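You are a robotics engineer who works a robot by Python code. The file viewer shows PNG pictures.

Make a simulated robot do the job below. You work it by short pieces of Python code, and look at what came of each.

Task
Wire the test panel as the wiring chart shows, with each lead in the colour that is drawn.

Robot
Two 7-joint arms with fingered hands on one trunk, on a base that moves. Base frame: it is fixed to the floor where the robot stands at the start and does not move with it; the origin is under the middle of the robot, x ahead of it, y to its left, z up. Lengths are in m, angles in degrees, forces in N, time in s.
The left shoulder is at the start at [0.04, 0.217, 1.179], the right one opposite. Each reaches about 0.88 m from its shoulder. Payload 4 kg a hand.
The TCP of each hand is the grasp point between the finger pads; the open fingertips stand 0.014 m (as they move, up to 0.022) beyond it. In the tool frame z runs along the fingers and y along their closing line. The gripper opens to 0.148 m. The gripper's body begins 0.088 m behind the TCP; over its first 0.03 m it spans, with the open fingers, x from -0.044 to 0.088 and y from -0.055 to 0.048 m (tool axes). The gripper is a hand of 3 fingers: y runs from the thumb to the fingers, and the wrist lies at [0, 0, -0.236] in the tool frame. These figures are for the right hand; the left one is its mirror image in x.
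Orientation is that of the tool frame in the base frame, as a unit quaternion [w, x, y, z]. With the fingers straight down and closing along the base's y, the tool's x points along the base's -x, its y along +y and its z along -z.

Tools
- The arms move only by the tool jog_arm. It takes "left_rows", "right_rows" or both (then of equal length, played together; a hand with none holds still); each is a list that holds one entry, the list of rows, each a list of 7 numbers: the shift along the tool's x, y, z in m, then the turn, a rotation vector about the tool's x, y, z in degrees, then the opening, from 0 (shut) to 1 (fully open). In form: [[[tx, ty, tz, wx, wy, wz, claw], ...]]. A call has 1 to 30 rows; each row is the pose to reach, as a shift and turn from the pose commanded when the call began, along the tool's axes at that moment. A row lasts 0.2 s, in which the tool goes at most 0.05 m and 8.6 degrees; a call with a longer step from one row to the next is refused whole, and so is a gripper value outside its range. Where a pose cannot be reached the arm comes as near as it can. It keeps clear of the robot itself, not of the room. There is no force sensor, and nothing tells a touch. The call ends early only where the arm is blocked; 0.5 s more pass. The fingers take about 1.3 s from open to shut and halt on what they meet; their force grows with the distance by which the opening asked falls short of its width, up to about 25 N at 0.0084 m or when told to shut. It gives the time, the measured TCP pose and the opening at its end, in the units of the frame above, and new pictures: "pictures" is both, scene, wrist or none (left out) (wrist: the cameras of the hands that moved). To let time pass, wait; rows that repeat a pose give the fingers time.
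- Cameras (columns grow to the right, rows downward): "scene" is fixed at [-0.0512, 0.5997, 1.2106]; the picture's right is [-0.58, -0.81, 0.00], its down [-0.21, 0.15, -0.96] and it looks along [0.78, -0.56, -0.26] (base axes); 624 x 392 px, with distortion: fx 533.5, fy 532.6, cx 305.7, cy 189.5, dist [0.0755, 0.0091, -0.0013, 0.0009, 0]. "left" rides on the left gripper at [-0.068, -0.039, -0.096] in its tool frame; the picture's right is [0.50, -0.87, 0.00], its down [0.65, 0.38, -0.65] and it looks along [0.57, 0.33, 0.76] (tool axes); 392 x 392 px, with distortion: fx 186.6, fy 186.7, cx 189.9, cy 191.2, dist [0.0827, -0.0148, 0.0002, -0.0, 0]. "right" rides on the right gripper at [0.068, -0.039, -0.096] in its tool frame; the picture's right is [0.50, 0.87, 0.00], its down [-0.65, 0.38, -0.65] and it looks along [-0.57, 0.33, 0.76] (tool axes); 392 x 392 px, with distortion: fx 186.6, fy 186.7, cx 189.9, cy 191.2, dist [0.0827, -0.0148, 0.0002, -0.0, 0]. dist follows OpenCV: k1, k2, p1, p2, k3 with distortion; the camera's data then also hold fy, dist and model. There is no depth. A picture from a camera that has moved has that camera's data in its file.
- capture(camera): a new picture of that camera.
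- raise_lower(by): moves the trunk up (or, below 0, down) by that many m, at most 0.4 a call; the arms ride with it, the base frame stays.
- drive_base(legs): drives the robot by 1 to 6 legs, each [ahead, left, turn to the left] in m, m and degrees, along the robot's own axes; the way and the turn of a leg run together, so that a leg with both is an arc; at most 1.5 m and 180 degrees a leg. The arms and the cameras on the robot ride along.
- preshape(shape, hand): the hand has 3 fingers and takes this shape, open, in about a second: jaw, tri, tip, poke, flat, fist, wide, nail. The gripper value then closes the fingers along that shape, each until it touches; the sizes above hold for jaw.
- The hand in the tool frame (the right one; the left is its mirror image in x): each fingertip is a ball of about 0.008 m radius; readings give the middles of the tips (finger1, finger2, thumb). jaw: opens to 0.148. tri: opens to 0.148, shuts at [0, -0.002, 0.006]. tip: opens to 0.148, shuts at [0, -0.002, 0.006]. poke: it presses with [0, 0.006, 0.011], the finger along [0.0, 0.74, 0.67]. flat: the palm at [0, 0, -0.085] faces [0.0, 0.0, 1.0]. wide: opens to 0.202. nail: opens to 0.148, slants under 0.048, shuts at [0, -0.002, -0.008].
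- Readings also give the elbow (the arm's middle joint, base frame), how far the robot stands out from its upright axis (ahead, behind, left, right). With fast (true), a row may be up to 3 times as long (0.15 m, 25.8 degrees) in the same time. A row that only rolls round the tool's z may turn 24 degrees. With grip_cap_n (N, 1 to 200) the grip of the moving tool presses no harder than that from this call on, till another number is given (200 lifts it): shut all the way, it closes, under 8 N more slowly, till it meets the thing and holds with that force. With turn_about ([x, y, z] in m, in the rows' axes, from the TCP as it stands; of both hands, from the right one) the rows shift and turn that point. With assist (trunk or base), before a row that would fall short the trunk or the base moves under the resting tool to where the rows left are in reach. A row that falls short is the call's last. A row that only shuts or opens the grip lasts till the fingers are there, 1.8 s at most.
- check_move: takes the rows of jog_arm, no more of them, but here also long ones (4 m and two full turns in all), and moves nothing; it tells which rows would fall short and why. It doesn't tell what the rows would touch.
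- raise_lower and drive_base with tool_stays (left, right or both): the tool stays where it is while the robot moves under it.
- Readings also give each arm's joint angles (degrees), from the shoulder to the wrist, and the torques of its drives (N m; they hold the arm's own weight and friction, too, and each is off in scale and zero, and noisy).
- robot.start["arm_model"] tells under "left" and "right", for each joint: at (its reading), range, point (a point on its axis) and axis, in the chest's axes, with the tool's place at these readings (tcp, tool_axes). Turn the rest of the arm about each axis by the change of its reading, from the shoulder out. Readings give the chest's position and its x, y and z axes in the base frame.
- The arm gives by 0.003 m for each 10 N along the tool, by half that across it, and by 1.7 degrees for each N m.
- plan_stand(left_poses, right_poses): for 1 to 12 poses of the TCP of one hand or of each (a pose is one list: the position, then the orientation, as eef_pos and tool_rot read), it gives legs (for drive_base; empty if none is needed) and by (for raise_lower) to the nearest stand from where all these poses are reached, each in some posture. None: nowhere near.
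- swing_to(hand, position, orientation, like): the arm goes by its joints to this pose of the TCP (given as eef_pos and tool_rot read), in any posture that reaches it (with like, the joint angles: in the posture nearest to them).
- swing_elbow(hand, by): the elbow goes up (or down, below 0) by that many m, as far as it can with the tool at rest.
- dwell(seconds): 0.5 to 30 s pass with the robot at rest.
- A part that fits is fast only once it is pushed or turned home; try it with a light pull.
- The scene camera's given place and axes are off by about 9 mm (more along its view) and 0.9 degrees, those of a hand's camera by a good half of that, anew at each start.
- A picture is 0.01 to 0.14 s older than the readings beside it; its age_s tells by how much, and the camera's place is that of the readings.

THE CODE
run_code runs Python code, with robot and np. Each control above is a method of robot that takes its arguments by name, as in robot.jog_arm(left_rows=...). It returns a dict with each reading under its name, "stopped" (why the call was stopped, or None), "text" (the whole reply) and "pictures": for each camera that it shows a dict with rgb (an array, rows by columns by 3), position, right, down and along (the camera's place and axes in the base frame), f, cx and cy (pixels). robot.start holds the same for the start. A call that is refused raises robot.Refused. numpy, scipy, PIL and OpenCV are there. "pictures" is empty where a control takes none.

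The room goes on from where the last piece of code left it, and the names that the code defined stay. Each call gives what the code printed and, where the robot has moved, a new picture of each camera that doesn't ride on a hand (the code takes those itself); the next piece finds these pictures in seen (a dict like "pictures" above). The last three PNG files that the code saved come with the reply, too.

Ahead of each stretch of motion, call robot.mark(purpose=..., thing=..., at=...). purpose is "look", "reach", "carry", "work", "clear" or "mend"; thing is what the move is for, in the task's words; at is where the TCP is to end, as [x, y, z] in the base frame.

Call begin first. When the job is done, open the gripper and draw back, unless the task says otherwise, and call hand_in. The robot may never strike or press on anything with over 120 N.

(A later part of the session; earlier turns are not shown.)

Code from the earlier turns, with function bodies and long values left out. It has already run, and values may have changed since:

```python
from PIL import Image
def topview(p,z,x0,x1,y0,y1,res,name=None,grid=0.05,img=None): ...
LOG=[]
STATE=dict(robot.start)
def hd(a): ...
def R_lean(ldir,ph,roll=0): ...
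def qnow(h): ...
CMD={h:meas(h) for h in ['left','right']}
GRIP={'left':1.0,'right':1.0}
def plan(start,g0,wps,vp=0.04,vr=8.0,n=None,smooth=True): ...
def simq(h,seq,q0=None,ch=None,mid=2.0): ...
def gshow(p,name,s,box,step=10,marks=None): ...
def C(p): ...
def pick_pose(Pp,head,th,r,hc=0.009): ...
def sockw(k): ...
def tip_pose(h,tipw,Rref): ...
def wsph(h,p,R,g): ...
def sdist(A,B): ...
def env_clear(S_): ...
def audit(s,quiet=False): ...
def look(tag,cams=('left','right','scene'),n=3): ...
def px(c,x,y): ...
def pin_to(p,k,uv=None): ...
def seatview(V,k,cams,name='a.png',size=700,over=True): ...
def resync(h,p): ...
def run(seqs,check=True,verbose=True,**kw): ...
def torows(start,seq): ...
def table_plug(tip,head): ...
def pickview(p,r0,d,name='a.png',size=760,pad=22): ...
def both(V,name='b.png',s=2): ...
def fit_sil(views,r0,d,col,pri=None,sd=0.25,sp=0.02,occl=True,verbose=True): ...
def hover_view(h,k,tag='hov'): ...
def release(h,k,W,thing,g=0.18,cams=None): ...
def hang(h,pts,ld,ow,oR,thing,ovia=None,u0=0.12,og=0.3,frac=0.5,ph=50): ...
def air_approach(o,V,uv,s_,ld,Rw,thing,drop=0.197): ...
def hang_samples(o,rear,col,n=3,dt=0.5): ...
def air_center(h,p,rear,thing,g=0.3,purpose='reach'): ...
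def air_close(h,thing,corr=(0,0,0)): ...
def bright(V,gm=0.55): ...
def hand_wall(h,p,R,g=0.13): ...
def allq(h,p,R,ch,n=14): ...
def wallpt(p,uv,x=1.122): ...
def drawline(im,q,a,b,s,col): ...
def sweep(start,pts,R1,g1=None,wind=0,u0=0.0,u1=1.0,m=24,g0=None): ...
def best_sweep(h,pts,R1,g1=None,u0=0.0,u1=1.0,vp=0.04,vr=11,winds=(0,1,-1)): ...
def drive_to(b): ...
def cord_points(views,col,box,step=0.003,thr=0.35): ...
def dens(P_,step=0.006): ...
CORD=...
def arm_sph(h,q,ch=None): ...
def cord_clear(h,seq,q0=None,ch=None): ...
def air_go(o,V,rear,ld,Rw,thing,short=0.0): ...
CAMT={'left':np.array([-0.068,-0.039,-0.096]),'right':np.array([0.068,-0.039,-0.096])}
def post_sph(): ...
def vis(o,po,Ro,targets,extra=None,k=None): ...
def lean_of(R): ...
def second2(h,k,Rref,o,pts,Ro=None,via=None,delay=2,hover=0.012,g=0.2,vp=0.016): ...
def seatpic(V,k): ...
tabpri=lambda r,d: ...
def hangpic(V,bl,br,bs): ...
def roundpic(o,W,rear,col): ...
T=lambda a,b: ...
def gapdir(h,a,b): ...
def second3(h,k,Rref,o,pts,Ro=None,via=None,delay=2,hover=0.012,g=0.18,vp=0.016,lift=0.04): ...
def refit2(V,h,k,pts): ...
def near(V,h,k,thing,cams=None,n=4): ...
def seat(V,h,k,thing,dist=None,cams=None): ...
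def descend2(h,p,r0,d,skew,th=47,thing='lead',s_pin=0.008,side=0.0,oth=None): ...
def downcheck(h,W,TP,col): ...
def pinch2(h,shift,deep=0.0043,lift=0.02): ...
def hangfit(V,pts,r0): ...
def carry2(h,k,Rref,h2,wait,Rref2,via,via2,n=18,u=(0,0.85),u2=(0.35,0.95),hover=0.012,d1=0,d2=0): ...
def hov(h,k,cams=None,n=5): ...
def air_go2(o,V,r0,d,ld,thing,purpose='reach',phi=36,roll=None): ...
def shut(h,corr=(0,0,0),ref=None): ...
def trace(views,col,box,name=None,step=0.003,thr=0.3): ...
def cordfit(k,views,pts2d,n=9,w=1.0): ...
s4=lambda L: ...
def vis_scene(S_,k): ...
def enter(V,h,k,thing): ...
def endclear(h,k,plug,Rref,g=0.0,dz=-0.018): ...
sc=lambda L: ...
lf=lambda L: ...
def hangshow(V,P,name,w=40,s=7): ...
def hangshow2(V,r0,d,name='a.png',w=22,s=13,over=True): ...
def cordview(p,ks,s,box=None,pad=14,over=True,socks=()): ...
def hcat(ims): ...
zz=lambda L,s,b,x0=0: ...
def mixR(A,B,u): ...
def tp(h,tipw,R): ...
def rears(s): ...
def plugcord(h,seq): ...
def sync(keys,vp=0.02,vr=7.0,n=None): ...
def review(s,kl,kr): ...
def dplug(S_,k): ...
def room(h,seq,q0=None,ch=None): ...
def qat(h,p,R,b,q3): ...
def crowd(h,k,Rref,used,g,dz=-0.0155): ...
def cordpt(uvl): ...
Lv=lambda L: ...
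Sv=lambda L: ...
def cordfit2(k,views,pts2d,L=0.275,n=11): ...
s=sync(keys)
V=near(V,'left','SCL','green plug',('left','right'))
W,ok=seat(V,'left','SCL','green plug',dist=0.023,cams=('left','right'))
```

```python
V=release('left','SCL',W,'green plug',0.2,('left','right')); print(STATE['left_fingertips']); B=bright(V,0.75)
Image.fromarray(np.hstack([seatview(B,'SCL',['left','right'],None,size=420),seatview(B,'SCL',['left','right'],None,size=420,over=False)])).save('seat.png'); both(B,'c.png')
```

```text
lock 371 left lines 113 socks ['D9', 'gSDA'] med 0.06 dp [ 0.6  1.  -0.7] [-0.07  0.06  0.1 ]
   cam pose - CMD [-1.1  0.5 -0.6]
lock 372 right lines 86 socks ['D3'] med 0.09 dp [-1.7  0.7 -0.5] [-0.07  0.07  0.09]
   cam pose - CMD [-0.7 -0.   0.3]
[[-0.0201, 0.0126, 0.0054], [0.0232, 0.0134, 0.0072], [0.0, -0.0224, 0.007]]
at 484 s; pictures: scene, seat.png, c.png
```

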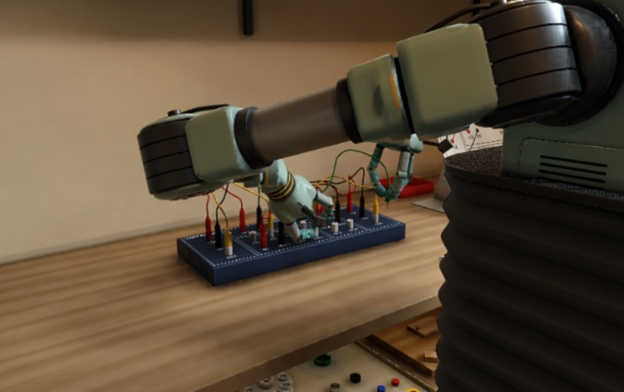

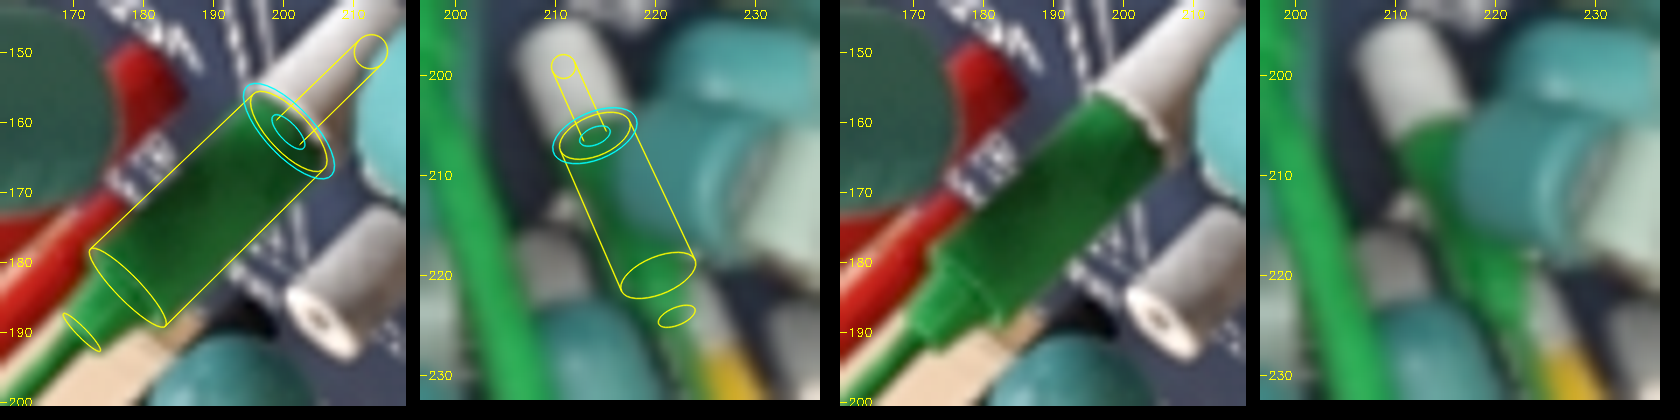

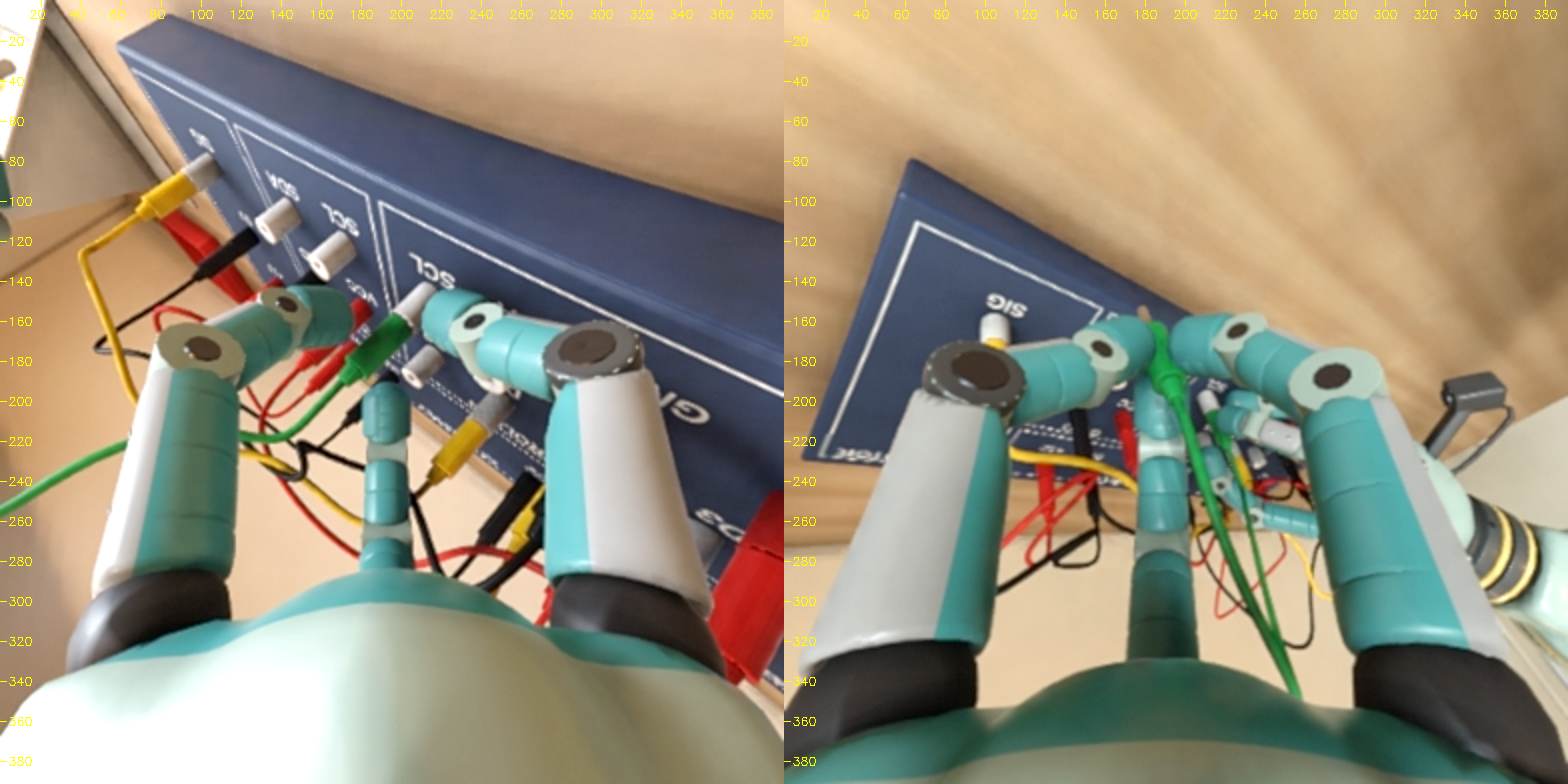

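```python
resync('right',V['right']); p0,R0=CMD['left']; gR=sockw('gSCL'); RR1=tip_pose('right',gR,R_lean(282,17,0))[1]; pr_,_=tp('right',gR+[0,0,0.014],RR1); SR=wsph('right',pr_,RR1,0)
for w in ((0.72,0.07,0.915),(0.70,0.06,0.915),(0.73,0.08,0.92),(0.70,0.04,0.90),(0.72,0.08,0.90)):
    for ld in (100,116):
        R=R_lean(ld,46); S_=wsph('left',np.array(w),R,0.2); c=np.array(w)+R@CAMT['left']
        print(w,ld,'hh',round(sdist(SR,S_),3),vis('left',np.array(w),R,[gR,gR+[0,0,0.014],gR+[0,0,0.028]],SR,'gSCL'),'bearing',round(np.degrees(np.arctan2(*(gR-c)[[1,0]]))),min(env_clear(S_).values()))
c=pr_+RR1@CAMT['right']; print('right cam bearing',np.degrees(np.arctan2(*(gR-c)[[1,0]])),vis_scene(SR,'gSCL'))
```

```text
(0.72, 0.07, 0.915) 100 hh 0.124 [(0.003, 13, 0.3), (-0.001, 13, 0.29), (-0.004, 13, 0.29)] bearing -57 0.0501
(0.72, 0.07, 0.915) 116 hh 0.123 [(0.015, 22, 0.29), (0.013, 22, 0.28), (0.007, 22, 0.28)] bearing -51 0.0508
(0.7, 0.06, 0.915) 100 hh 0.119 [(-0.004, 9, 0.3), (-0.008, 9, 0.3), (-0.008, 9, 0.29)] bearing -53 0.0645
(0.7, 0.06, 0.915) 116 hh 0.122 [(0.009, 18, 0.29), (0.006, 18, 0.29), (0.003, 18, 0.29)] bearing -46 0.066
(0.73, 0.08, 0.92) 100 hh 0.133 [(0.007, 16, 0.3), (0.004, 15, 0.3), (0.0, 16, 0.29)] bearing -60 0.0465
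(0.73, 0.08, 0.92) 116 hh 0.129 [(0.02, 25, 0.29), (0.018, 25, 0.29), (0.007, 25, 0.28)] bearing -53 0.0447
(0.7, 0.04, 0.9) 100 hh 0.102 [(-0.007, 6, 0.28), (-0.004, 7, 0.28), (-0.002, 8, 0.27)] bearing -50 0.0554
(0.7, 0.04, 0.9) 116 hh 0.107 [(0.003, 15, 0.28), (-0.001, 15, 0.27), (-0.004, 16, 0.27)] bearing -43 0.0568
(0.72, 0.08, 0.9) 100 hh 0.135 [(-0.0, 14, 0.3), (-0.004, 14, 0.3), (-0.006, 15, 0.29)] bearing -58 0.0406
(0.72, 0.08, 0.9) 116 hh 0.134 [(0.014, 23, 0.29), (0.011, 24, 0.29), (0.007, 24, 0.28)] bearing -52 0.0416
right cam bearing 56.823135261293515 [0.031, 0.02]
at 484 s; pictures: none, as the robot has not moved
```

```python
RR0=CMD['right'][1]; RLv=R_lean(116,46); wv=np.array([0.722,0.062,0.917])
wl=[(p0+0.012*hd(128)+[0,0,0.02],R0,0.2),(p0+0.055*hd(146)+[0,0,0.034],R0,0.2),(wv,RLv,0.2)]
wr=[(*tp('right',(0.742,-0.118,0.880),mixR(RR0,RR1,0.6)),0),(*tp('right',(0.768,-0.092,0.873),RR1),0),(pr_,RR1,0)]
s={'left':plan(CMD['left'],GRIP['left'],wl,vp=0.015),'right':[(*CMD['right'],0)]*2+plan(CMD['right'],0,wr,vp=0.014)}; audit(s)
for h in s: cord_clear(h,s[h])
plugcord('right',s['right']); print([min(dplug(wsph('left',*x),k)[0] for k in ('SCL','GND','5V','D6')) for x in s['left']]); print([min(dplug(wsph('right',*x),k)[0] for k in ('SCL','gV','gG','Rsig')) for x in s['right']])
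print(vis('left',wv,RLv,[gR,gR+[0,0,0.014],gR+[0,0,0.028]],SR,'gSCL'))
```

```text
rows 12 hand-hand 0.093 at 5 tcp sep max 0.169
  left env (0.0042, 'SCL', 0) ik 0.0 [  53.   55.  -62.  113. -113.   59.  148.]
  right env (0.0238, 'gV', 11) ik 0.0 [  89.   13. -100.   67.  -96.   81.  105.]
left cords {'redL': (0.097, 0, 6), 'blkL': (0.079, 0, 6), 'redR': (0.101, 0, 9), 'blkR': (0.102, 0, 2), 'yelL': (0.03, 0, 6), 'yelR': (0.009, 0, 5), 'redM': (0.021, 0, 6), 'blkM': (-0.007, 3, 4), 'curl': (0.029, 1, 11)}
right cords {'redL': (0.155, 11, 15), 'blkL': (0.118, 11, 15), 'redR': (-0.004, 11, 24), 'blkR': (0.005, 11, 27), 'yelL': (0.11, 11, 14), 'yelR': (-0.007, 7, 14), 'redM': (0.016, 11, 13), 'blkM': (-0.006, 10, 13), 'curl': (0.01, 9, 13)}
right plug-cord {}
[4.6, 8.1, 13.4, 21.6, 31.9, 37.7, 38.6, 39.7, 42.9, 48.0, 50.6]
[64.8, 64.8, 62.0, 56.0, 52.3, 49.3, 47.0, 46.2, 46.2, 37.8, 29.6, 26.4]
[(0.015, 21, 0.28), (0.012, 21, 0.28), (0.006, 21, 0.27)]
at 484 s; pictures: none, as the robot has not moved
```

```python
robot.mark(purpose='carry',thing='green plug',at=list(pr_))
run(s); V=hov('right','gSCL',('right','left','scene'))
```

```text
left t 487.0 pos [0.723  0.0607 0.9172] err mm [ 1.  -1.3  0.2] deg [-0.   0.1  0.2] gap 0.029 
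   q [74.0, 58.4, -90.3, 113.4, -104.4, 40.8, 156.2] tips [[-0.0201, 0.0126, 0.0054], [0.0189, 0.0107, 0.0054], [0.0, -0.0224, 0.007]]
right t 487.0 pos [ 0.7892 -0.0843  0.9049] err mm [-0.5 -0.8 -0.1] deg [-0.1 -0.2 -0.3] gap 0.0171 
   q [97.3, 10.1, -118.4, 68.3, -74.9, 67.6, 105.4] tips [[0.0104, 0.0034, 0.0031], [-0.0095, 0.0041, 0.0031], [-0.0004, -0.0121, 0.0024]]
lock 373 right lines 151 socks ['gSCL', 'gSDA'] med 0.08 dp [-0.6  0.8  0.6] [-0.03  0.09 -0.03]
   cam pose - CMD [ 0.3  0.1 -0.1]
lock 374 left lines 133 socks ['D9', 'SDA', 'gSDA'] med 0.1 dp [0.4 0.3 0.3] [-0.07  0.    0.07]
   cam pose - CMD [ 0.1 -0.4 -0.3]
tip ball - hole (mm) [ 0.39 -0.01 13.87] tilt [ 0.1 -0.1]
{'right': (8, (148, 135, 222, 209), 0), 'left': (12, (112, 120, 160, 168), 600), 'scene': (13, (311, 185, 357, 231), 1200)}
{'right': (8, (148, 135, 222, 209), 0), 'left': (12, (112, 120, 160, 168), 600), 'scene': (13, (311, 185, 357, 231), 1200)}
at 487 s; pictures: scene, b.png, a.png, c.png
```

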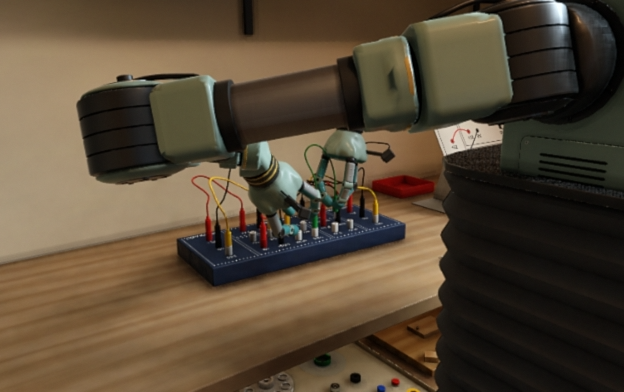

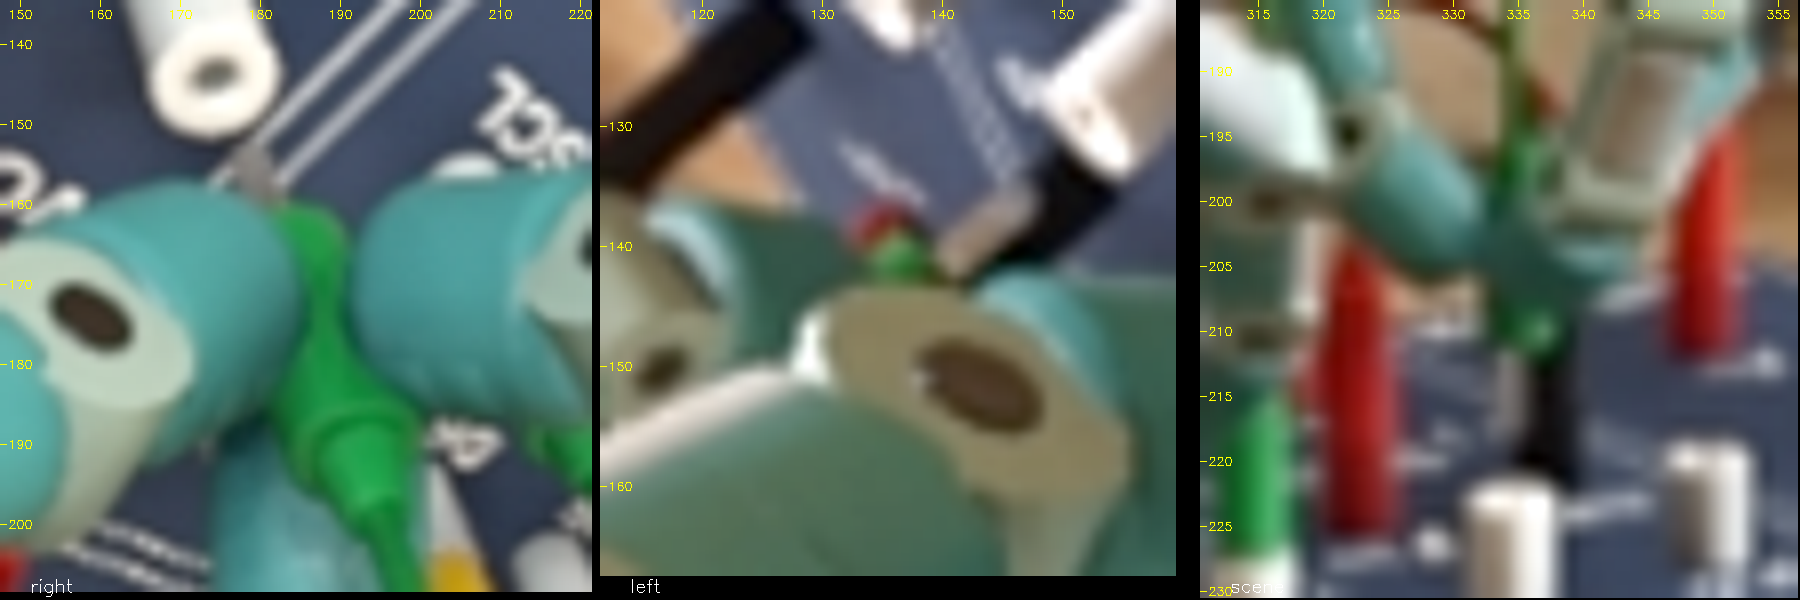

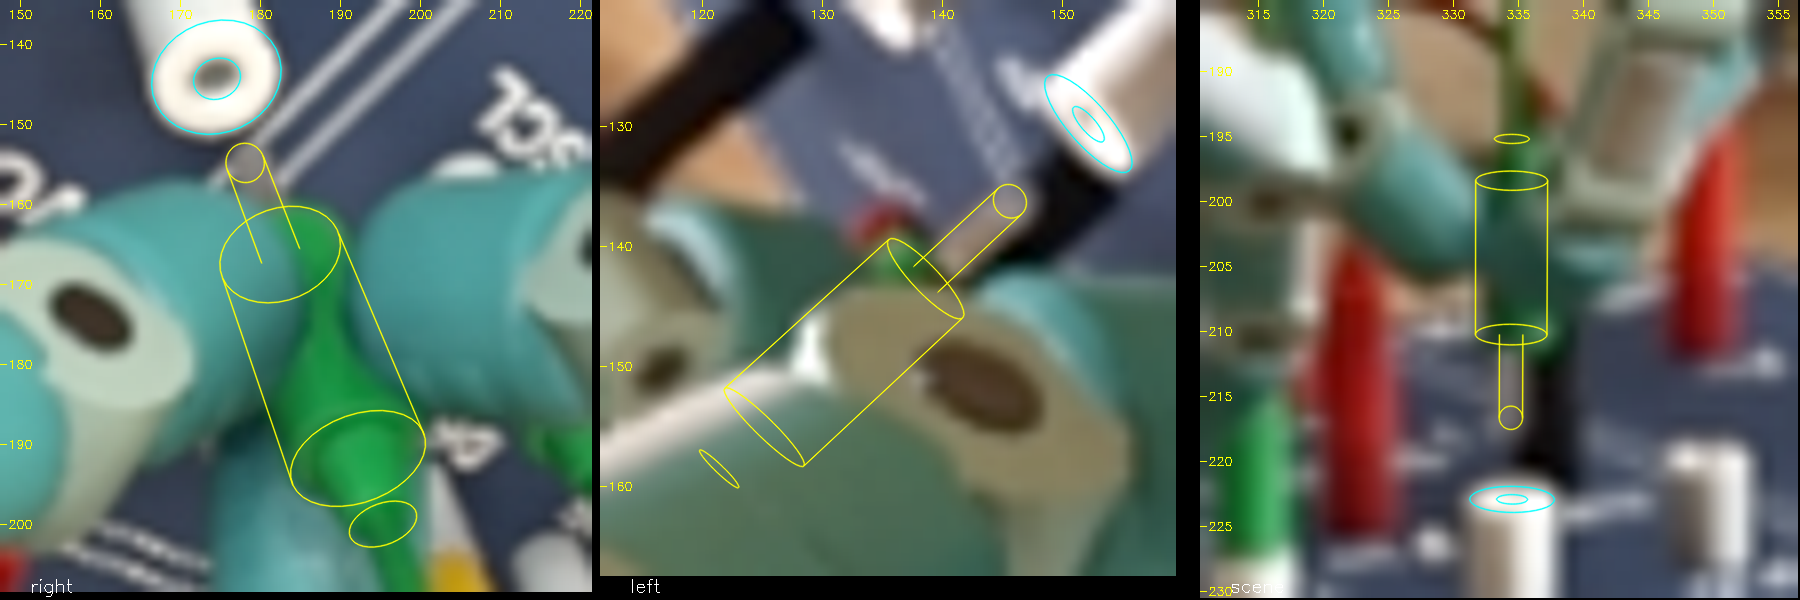

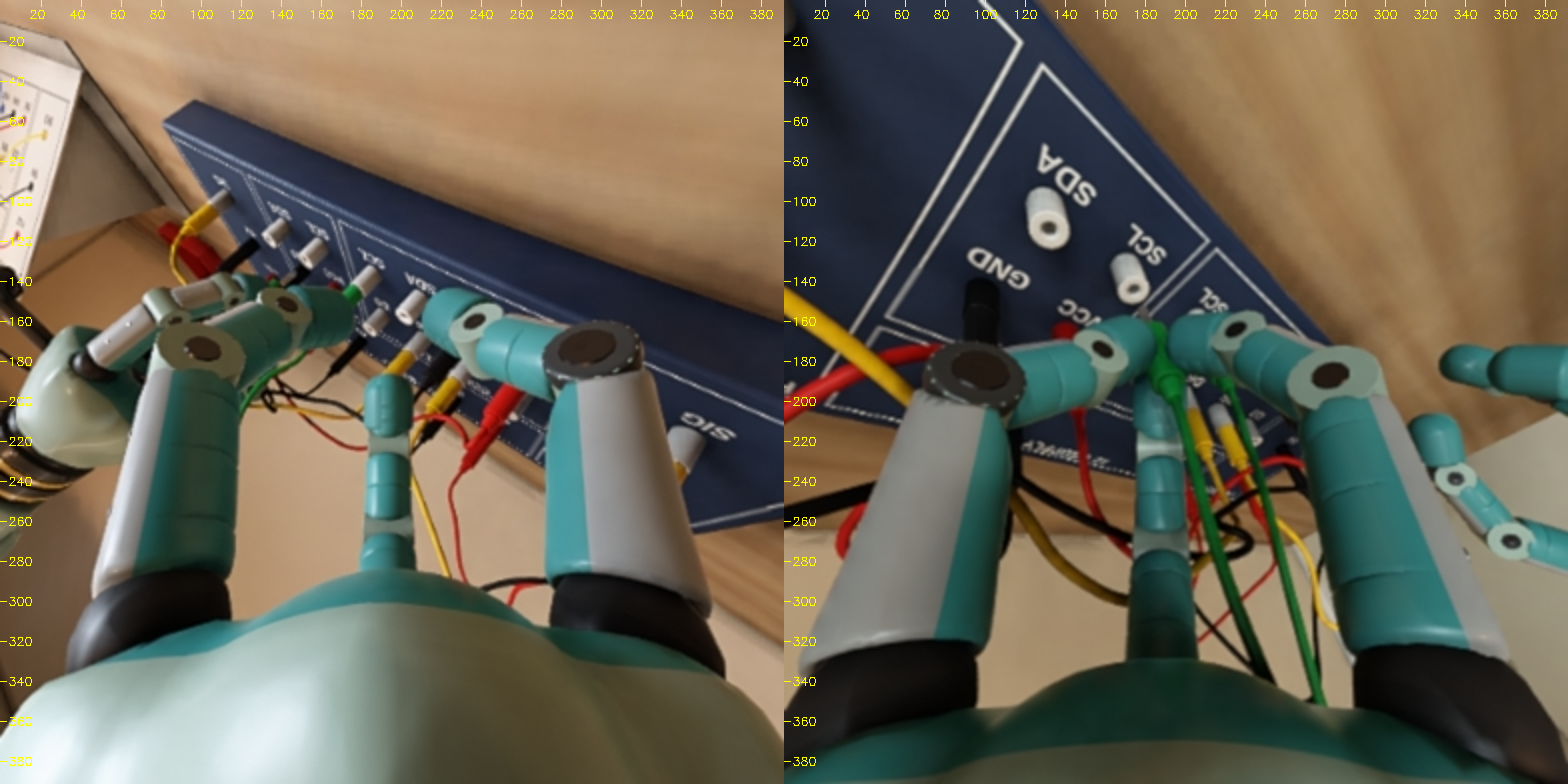

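```python
resync('left',V['left']); resync('right',V['right'])
pin_to(V['right'],'gSCL',np.array(px('right',215,75))); pin_to(V['left'],'gSCL',np.array(px('left',1087,122)))
refit2(V,'right','gSCL',{'right':{'tip':(249,162),'rear':(352,456)},'left':{'tip':(1012,203),'axis':(965,252)},'scene':{'axis':(1512,395),'front':(1518,338)}})
V=near(V,'right','gSCL','green plug',('right','left'))
```

```text
right socket residual [0. 0.]
left socket residual [0. 0.]
rear [ 0.3  1.6 -6.3] d [-0.015 -0.279  0.96 ] phi 16.2 tipball [-0.4 -9.7 32.3] sd 0.38 res [-0.1  0.1  0.2 -0.1  0.1 -0.4  1.1 -0.8 -1.3 -0.6  0.2 -0.1 -0.   0.4  0.1  0.1 -0.3 -0. ]
tip ball - hole (mm) [ 0.39  0.74 13.92] tilt [-0.1  1.3]
lock 376 right lines 147 socks ['gSDA'] med 0.07 dp [-0.7  0.4 -0.1] [ 0.03  0.12 -0.02]
   cam pose - CMD [0.8 0.6 0.5]
lock 377 left lines 131 socks ['D9', 'SDA', 'gSDA'] med 0.11 dp [0.4 0.4 0.4] [-0.06  0.    0.07]
   cam pose - CMD [-0.1  0.1  0. ]
tip ball - hole (mm) [0.66 0.51 3.84] tilt [-0.1  0.2]
   tq [26.38, -1.5, 5.83, -1.72, 0.31, -0.08, 0.08]
{'right': (10, (153, 142, 219, 208), 0), 'left': (16, (118, 121, 160, 163), 700), 'scene': (13, (311, 185, 357, 231), 1200)}
{'right': (10, (153, 142, 219, 208), 0), 'left': (16, (118, 121, 160, 163), 700), 'scene': (13, (311, 185, 357, 231), 1200)}
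at 488 s; pictures: scene, b.png, a.png
```

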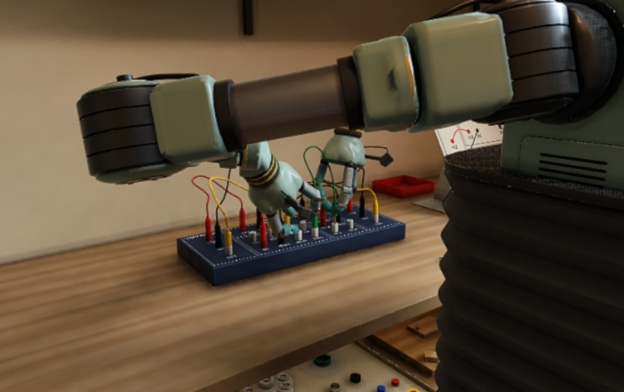

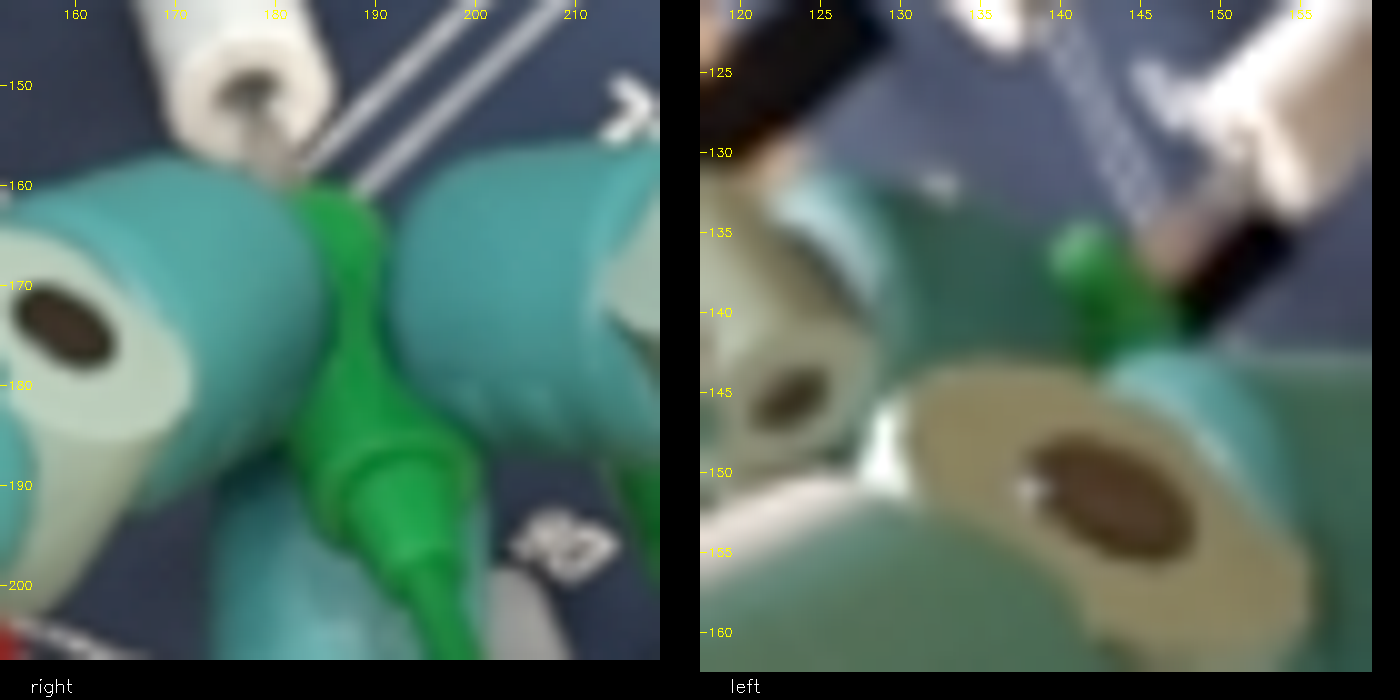

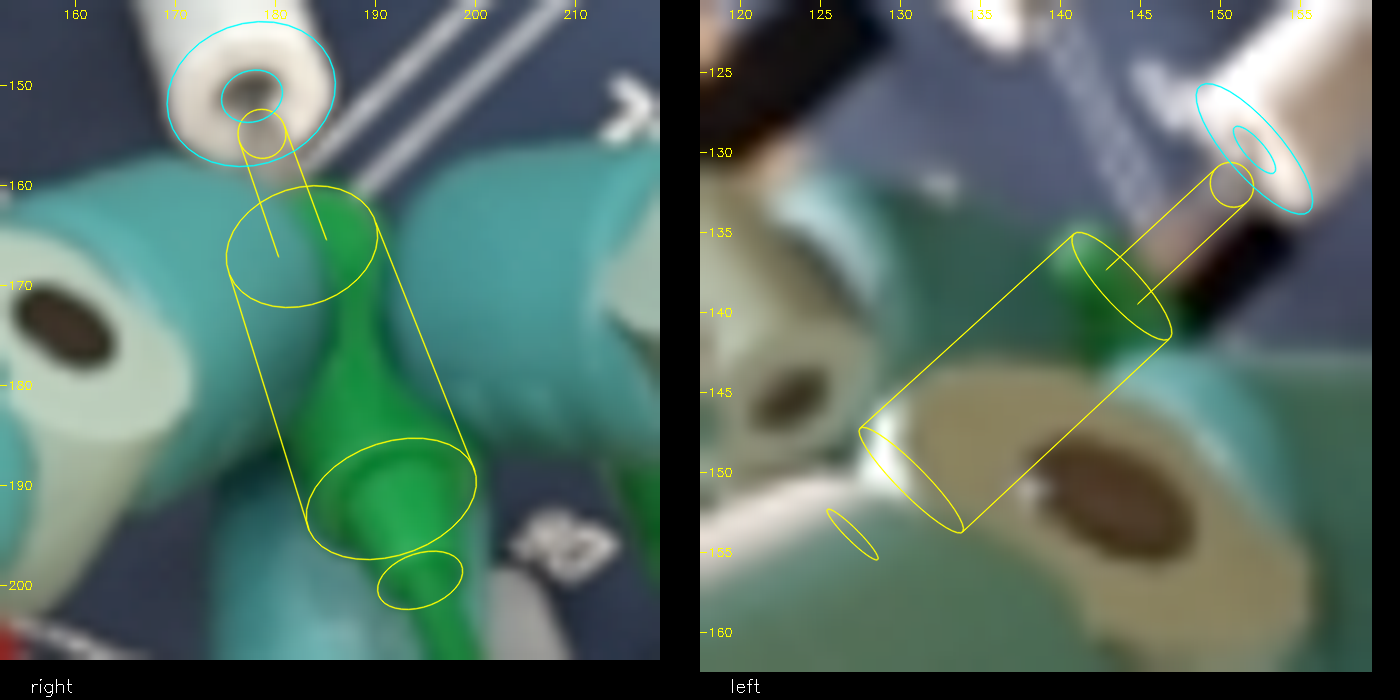

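```python
W,ok=seat(V,'right','gSCL','green plug',cams=('right','left')); print(ok)
```

```text
tip ball - hole (mm) [0.66 0.51 3.84] tilt [-0.1  0.2]
lock 378 right lines 145 socks ['gSDA'] med 0.07 dp [-0.4  1.2  0.3] [-0.02  0.06  0.08]
   cam pose - CMD [0.4 0.5 2.4]
tip ball - hole (mm) [-0.41 -0.06 -2.09] tilt [0.  0.3]
   tips [[0.0104, 0.0034, 0.0031], [-0.0095, 0.0041, 0.0031], [-0.0004, -0.0121, 0.0024]] tq [23.86, -1.21, 4.76, -1.17, 0.21, -0.05, 0.1]
lock 379 right lines 129 socks ['gSDA'] med 0.07 dp [-0.2  1.   0.6] [-0.01  0.07  0.04]
   cam pose - CMD [ 1.1  0.4 11. ]
lock 380 left lines 130 socks ['D9', 'SDA'] med 0.11 dp [ 0.3 -0.  -0.3] [ 0.    0.03 -0.  ]
   cam pose - CMD [-1.3 -0.   0.8]
tip ball - hole (mm) [  0.39  -0.3  -15.07] tilt [0.2 0.1]
   tips [[0.009, 0.0041, 0.0028], [-0.0093, 0.0053, 0.0027], [0.0006, -0.0108, 0.0026]] tq [13.09, -3.03, 0.52, -0.07, -0.66, -0.16, 0.08]
{'right': (9, (155, 146, 217, 208), 0), 'left': (15, (128, 114, 168, 154), 600), 'scene': (13, (311, 185, 357, 231), 1200)}
give [ 1.1  0.4 11. ]
True
at 491 s; pictures: scene, a.png
```

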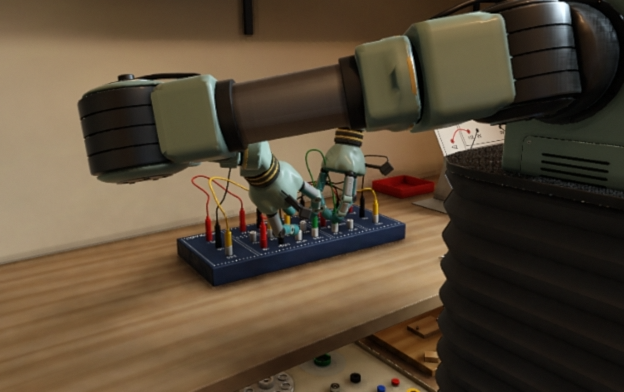

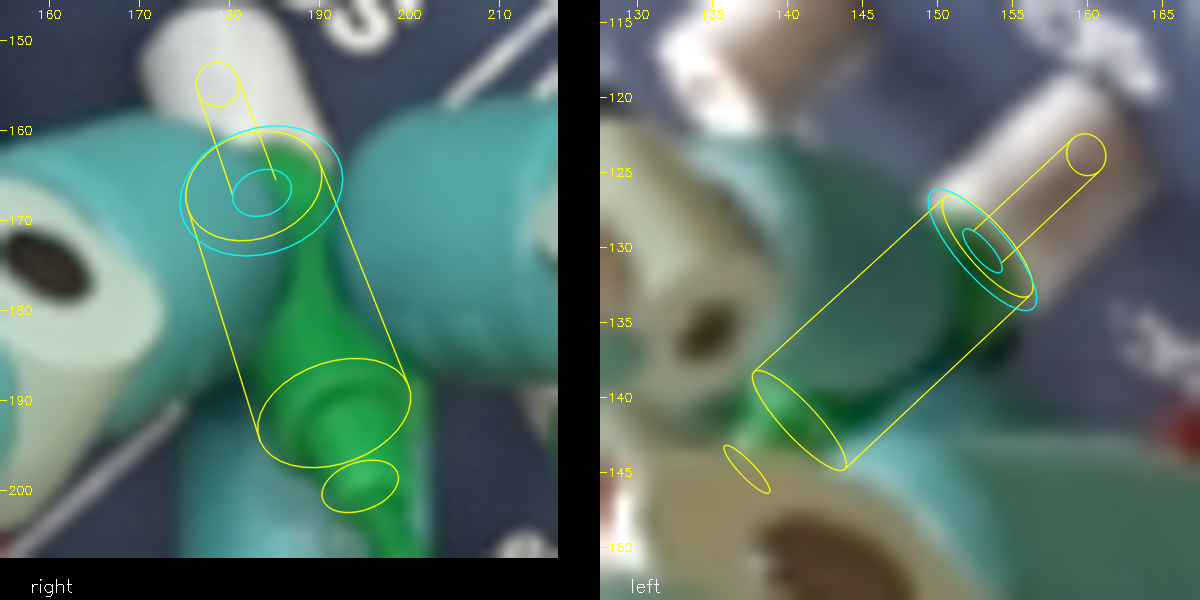

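```python
V=release('right','gSCL',W,'green plug',0.2,('right','left')); print(STATE['right_fingertips']); B=bright(V,0.75)
Image.fromarray(np.hstack([seatview(B,'gSCL',['left','right'],None,size=420),seatview(B,'gSCL',['left','right'],None,size=420,over=False)])).save('seat.png'); both(B,'c.png')
byid={p['id']:p for p in LOG}
Image.fromarray(np.hstack([topview(C(byid[i]),0.805,0.50,0.68,-0.41,-0.17,0.0003,grid=0.02) for i in (306,351)])).save('a.png')
```

```text
lock 381 right lines 143 socks ['SDA', 'gSDA'] med 0.07 dp [-0.3  1.3  0.7] [0.01 0.03 0.02]
   cam pose - CMD [0.4 0.6 0.6]
lock 382 left lines 132 socks ['SDA', 'gSDA'] med 0.11 dp [-1.   0.7 -0.4] [0.03 0.02 0.06]
   cam pose - CMD [-0.1  0.5  0.2]
[[0.0146, 0.0073, 0.0028], [-0.0148, 0.0088, 0.0026], [0.0002, -0.0178, 0.0046]]
at 493 s; pictures: scene, seat.png, c.png, a.png
```

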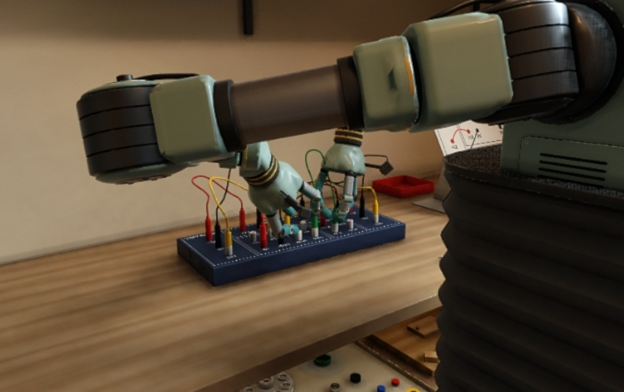

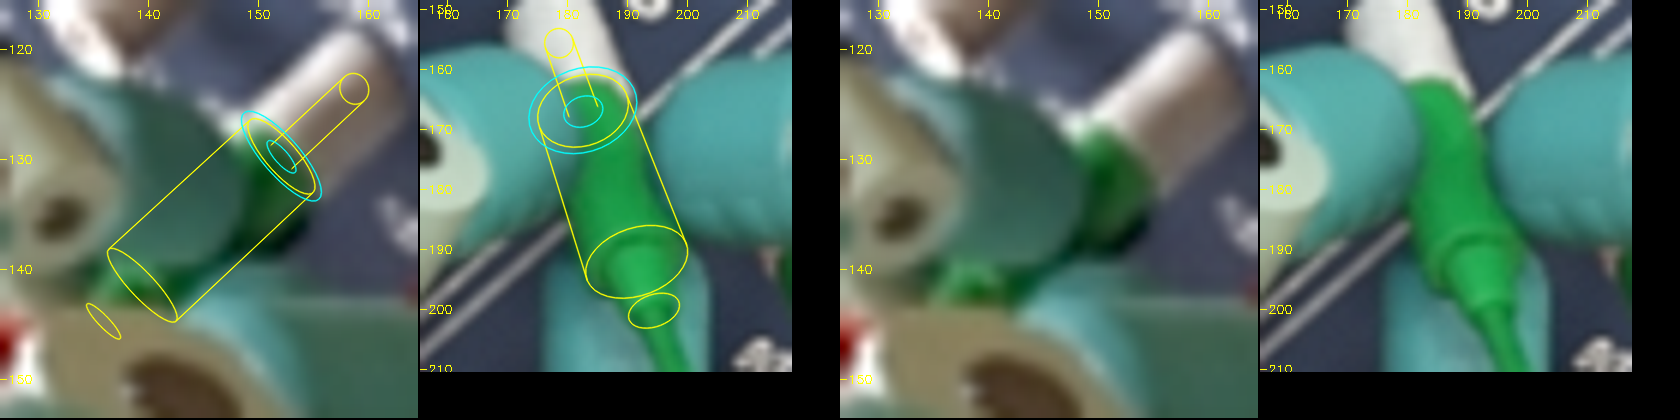

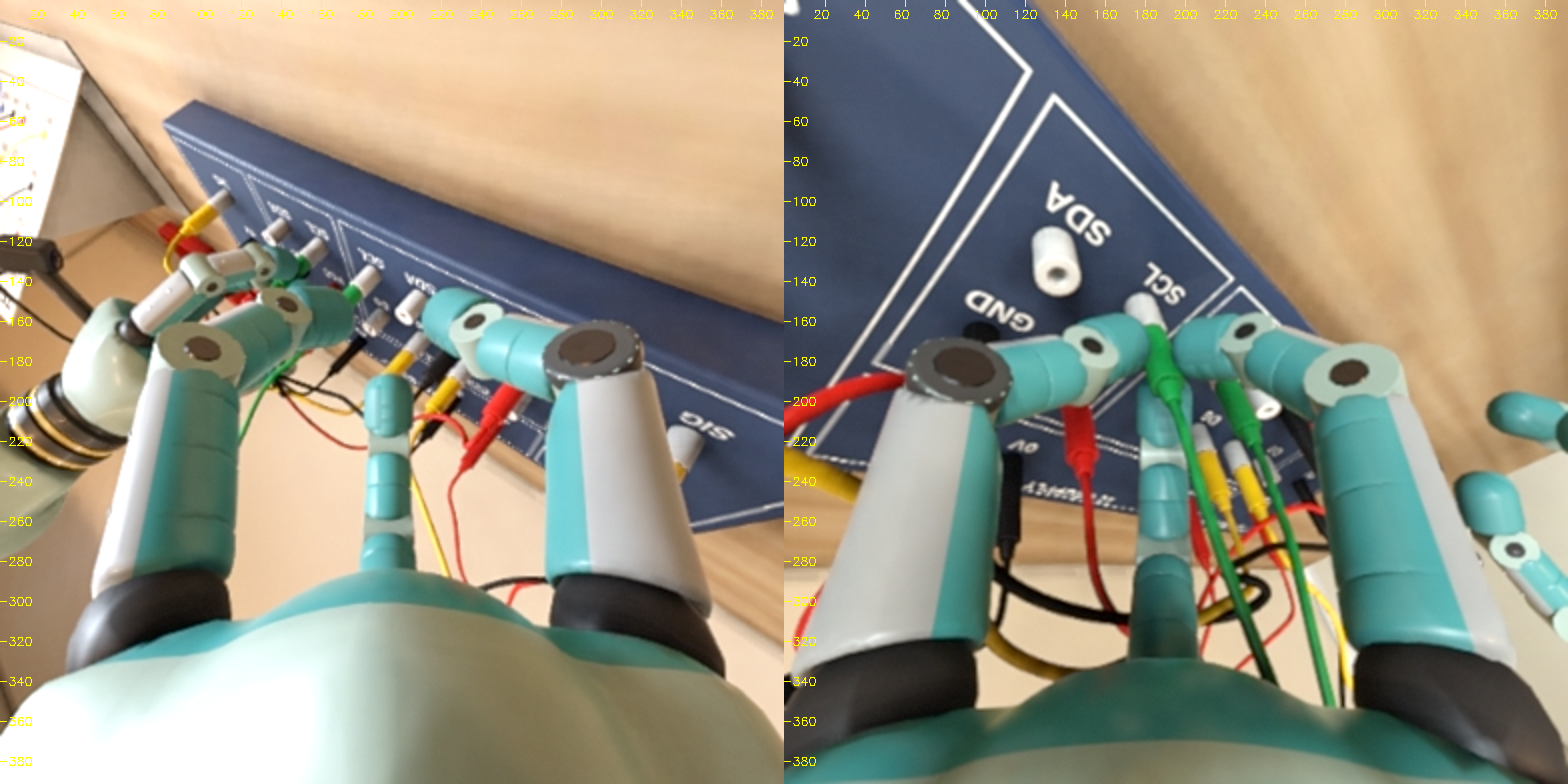

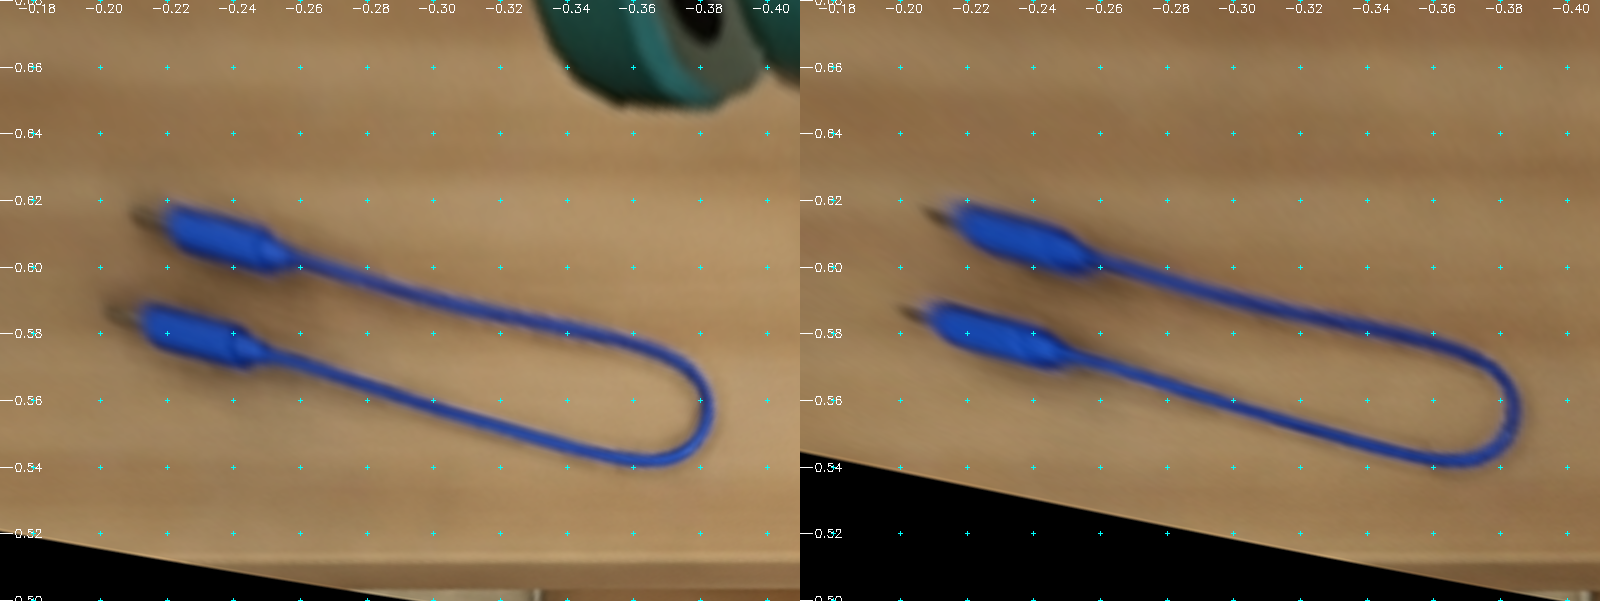

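```python
print(qnow('right'))
for tipb,sk in (((0.6165,-0.209),10),((0.5865,-0.201),-10)):
    TPb=table_plug(tipb,74); pg,Rg=pick_pose(TPb[0]+0.008*TPb[1],74+sk,47,0.0178,0.009); ppre=pg-0.03*TPb[1]+[0,0,0.045]
    p1,R1=CMD['right']
    wr=best_sweep('right',[p1+0.003*hd(282)+[0,0,0.04],p1+0.03*hd(262)+[0,0,0.085],[0.725,-0.185,1.0],[0.65,-0.25,0.96],ppre],Rg,0.15,0.3,0.95)
    wr=[(p1+[0,0,0.001],R1,0.23)]+[(p,R,max(g,0.23) if i<8 else g) for i,(p,R,g) in enumerate(wr)]
    a=plan(CMD['right'],GRIP['right'],wr,vp=0.022,vr=11); s={'right':a}; audit(s); cord_clear('right',a)
    print(robot.check_move(right_rows=[torows(CMD['right'],a+[(pg,Rg,0.1)])])['text'][:200]); Q,_=simq('right',a); print(Q[::5].round(0))
```

```text
[  94.7    8.7 -119.5   66.2  -75.9   66.7  105.2]
right roll -165 ik 0.0
rows 24 hand-hand 0.107 at 0 tcp sep max 0.356
  right env (0.0077, 'gSCL', 0) ik 0.0 [ 52.  68. -78. 118. -88.  47. -66.]
right cords {'redL': (0.144, 0, 15), 'blkL': (0.109, 0, 15), 'redR': (-0.01, 1, 24), 'blkR': (-0.006, 0, 27), 'yelL': (0.099, 0, 13), 'yelR': (-0.004, 0, 27), 'redM': (0.007, 0, 15), 'blkM': (-0.007, 2, 11), 'curl': (0.013, 2, 10)}
every row is in reach
right fingertips at the last pose, as now bent (base frame): [[0.616, -0.244, 0.814], [0.596, -0.242, 0.814], [0.608, -0.229, 0.828]]
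[[  93.    9. -116.   64.  -80.   70.  104.]
 [  98.   19. -105.   76.  -90.   83.  105.]
 [  95.   38.  -96.   98.  -94.   80.   65.]
 [  84.   56.  -88.  114.  -94.   70.   15.]
 [  64.   66.  -81.  119.  -91.   54.  -44.]]
right roll -147 ik 0.0
rows 23 hand-hand 0.107 at 0 tcp sep max 0.36
  right env (0.0077, 'gSCL', 0) ik 0.0 [  44.   73.  -78.  135. -132.   35.   -8.]
right cords {'redL': (0.144, 0, 15), 'blkL': (0.109, 0, 15), 'redR': (-0.011, 1, 24), 'blkR': (-0.006, 0, 27), 'yelL': (0.099, 0, 13), 'yelR': (-0.004, 0, 27), 'redM': (0.007, 0, 15), 'blkM': (-0.007, 2, 11), 'curl': (0.013, 2, 10)}
every row is in reach
right fingertips at the last pose, as now bent (base frame): [[0.585, -0.239, 0.814], [0.566, -0.23, 0.814], [0.582, -0.222, 0.828]]
[[  93.    9. -116.   64.  -80.   70.  104.]
 [  98.   19. -105.   76.  -90.   83.  105.]
 [  96.   41.  -96.  104.  -98.   76.   76.]
 [  83.   61.  -90.  125. -108.   61.   34.]
 [  55.   72.  -84.  135. -127.   37.   -5.]]
at 493 s; pictures: scene
```

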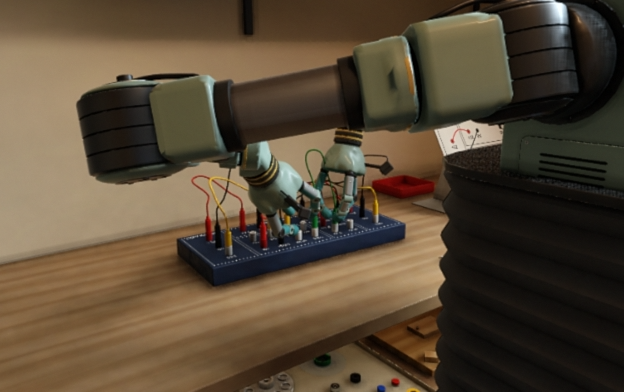

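```python
CORD['grn']=dens([(0.79,-0.083,.891),(0.788,-0.08,.94),(0.785,-0.062,.985),(0.785,-0.035,1.005),(0.785,-0.015,.985),(0.792,-0.028,.94),(0.793,-0.032,.891)])
TP=table_plug((0.6165,-0.209),74); pg,Rg=pick_pose(TP[0]+0.008*TP[1],84,47,0.0178,0.009); ppre=pg-0.03*TP[1]+[0,0,0.045]
wr=best_sweep('right',[p1+0.003*hd(282)+[0,0,0.04],p1+0.035*hd(265)+[0,0,0.085],[0.73,-0.19,1.0],[0.655,-0.255,0.96],ppre],Rg,0.15,0.4,0.98)
wr=[(p1+[0,0,0.001],R1,0.23)]+[(p,R,max(g,0.23) if i<10 else g) for i,(p,R,g) in enumerate(wr)]
a=plan(CMD['right'],GRIP['right'],wr,vp=0.022,vr=12); s={'right':a}; audit(s); cord_clear('right',a)
print([round(float((np.linalg.norm(wsph('right',*x)[:,None,:3]-CORD['grn'][None],axis=2)-wsph('right',*x)[:,3:4]).min()),3) for x in a[:14]])
robot.mark(purpose='reach',thing='blue lead',at=list(ppre)); run(s)
V=look('prepick',('right','left','scene'),n=3); VP=V; TP=fit_sil([C(V['right'])],*TP,'blue',pri=tabpri); print(np.degrees(np.arctan2(TP[1][1],TP[1][0]))); pickview(bright(V,0.8)['right'],*TP,pad=30)
Image.fromarray(hcat([gshow(bright(V,0.8)['left'],None,2,(0,0,392,392),step=20),gshow(bright(V,0.8)['scene'],None,7,(260,135,390,247),step=10)])).save('b.png')
```

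```text
right roll -165 ik 0.0
rows 24 hand-hand 0.107 at 0 tcp sep max 0.356
  right env (0.0077, 'gSCL', 0) ik 0.0 [ 53.  68. -78. 118. -88.  47. -66.]
right cords {'redL': (0.144, 0, 15), 'blkL': (0.109, 0, 15), 'redR': (-0.01, 1, 24), 'blkR': (-0.006, 0, 27), 'yelL': (0.099, 0, 13), 'yelR': (-0.004, 0, 27), 'redM': (0.007, 0, 15), 'blkM': (-0.007, 2, 11), 'curl': (0.014, 2, 10), 'grn': (0.002, 0, 27)}
[0.002, 0.012, 0.011, 0.01, 0.018, 0.032, 0.048, 0.067, 0.083, 0.098, 0.112, 0.128, 0.145, 0.162]
right t 499.3 pos [ 0.5974 -0.2679  0.8636] err mm [-1.7  0.8 -1.1] deg [ 0.1 -0.2 -0.5] gap 0.0217 
   q [76.1, 67.7, -108.5, 119.3, -77.5, 33.1, -66.1] tips [[0.0169, 0.0094, 0.0052], [-0.0176, 0.0101, 0.0068], [0.0002, -0.0185, 0.0063]]
lock 383 right lines 0 socks [] med None dp [0. 0. 0.] [0. 0. 0.]
   cam pose - CMD [-1.5  0.  -1.2]
lock 384 left lines 129 socks ['D9', 'SDA', 'gSDA'] med 0.08 dp [ 0.4 -0.2  0.8] [-0.   -0.02 -0.05]
   cam pose - CMD [-0.4 -0.7  0.4]
sil fit rear [ 0.6031 -0.2501  0.8054] d [ 0.291  0.957 -0.001]
73.06756395696411
7 (159, 95, 261, 197)
at 499 s; pictures: scene, a.png, b.png
```

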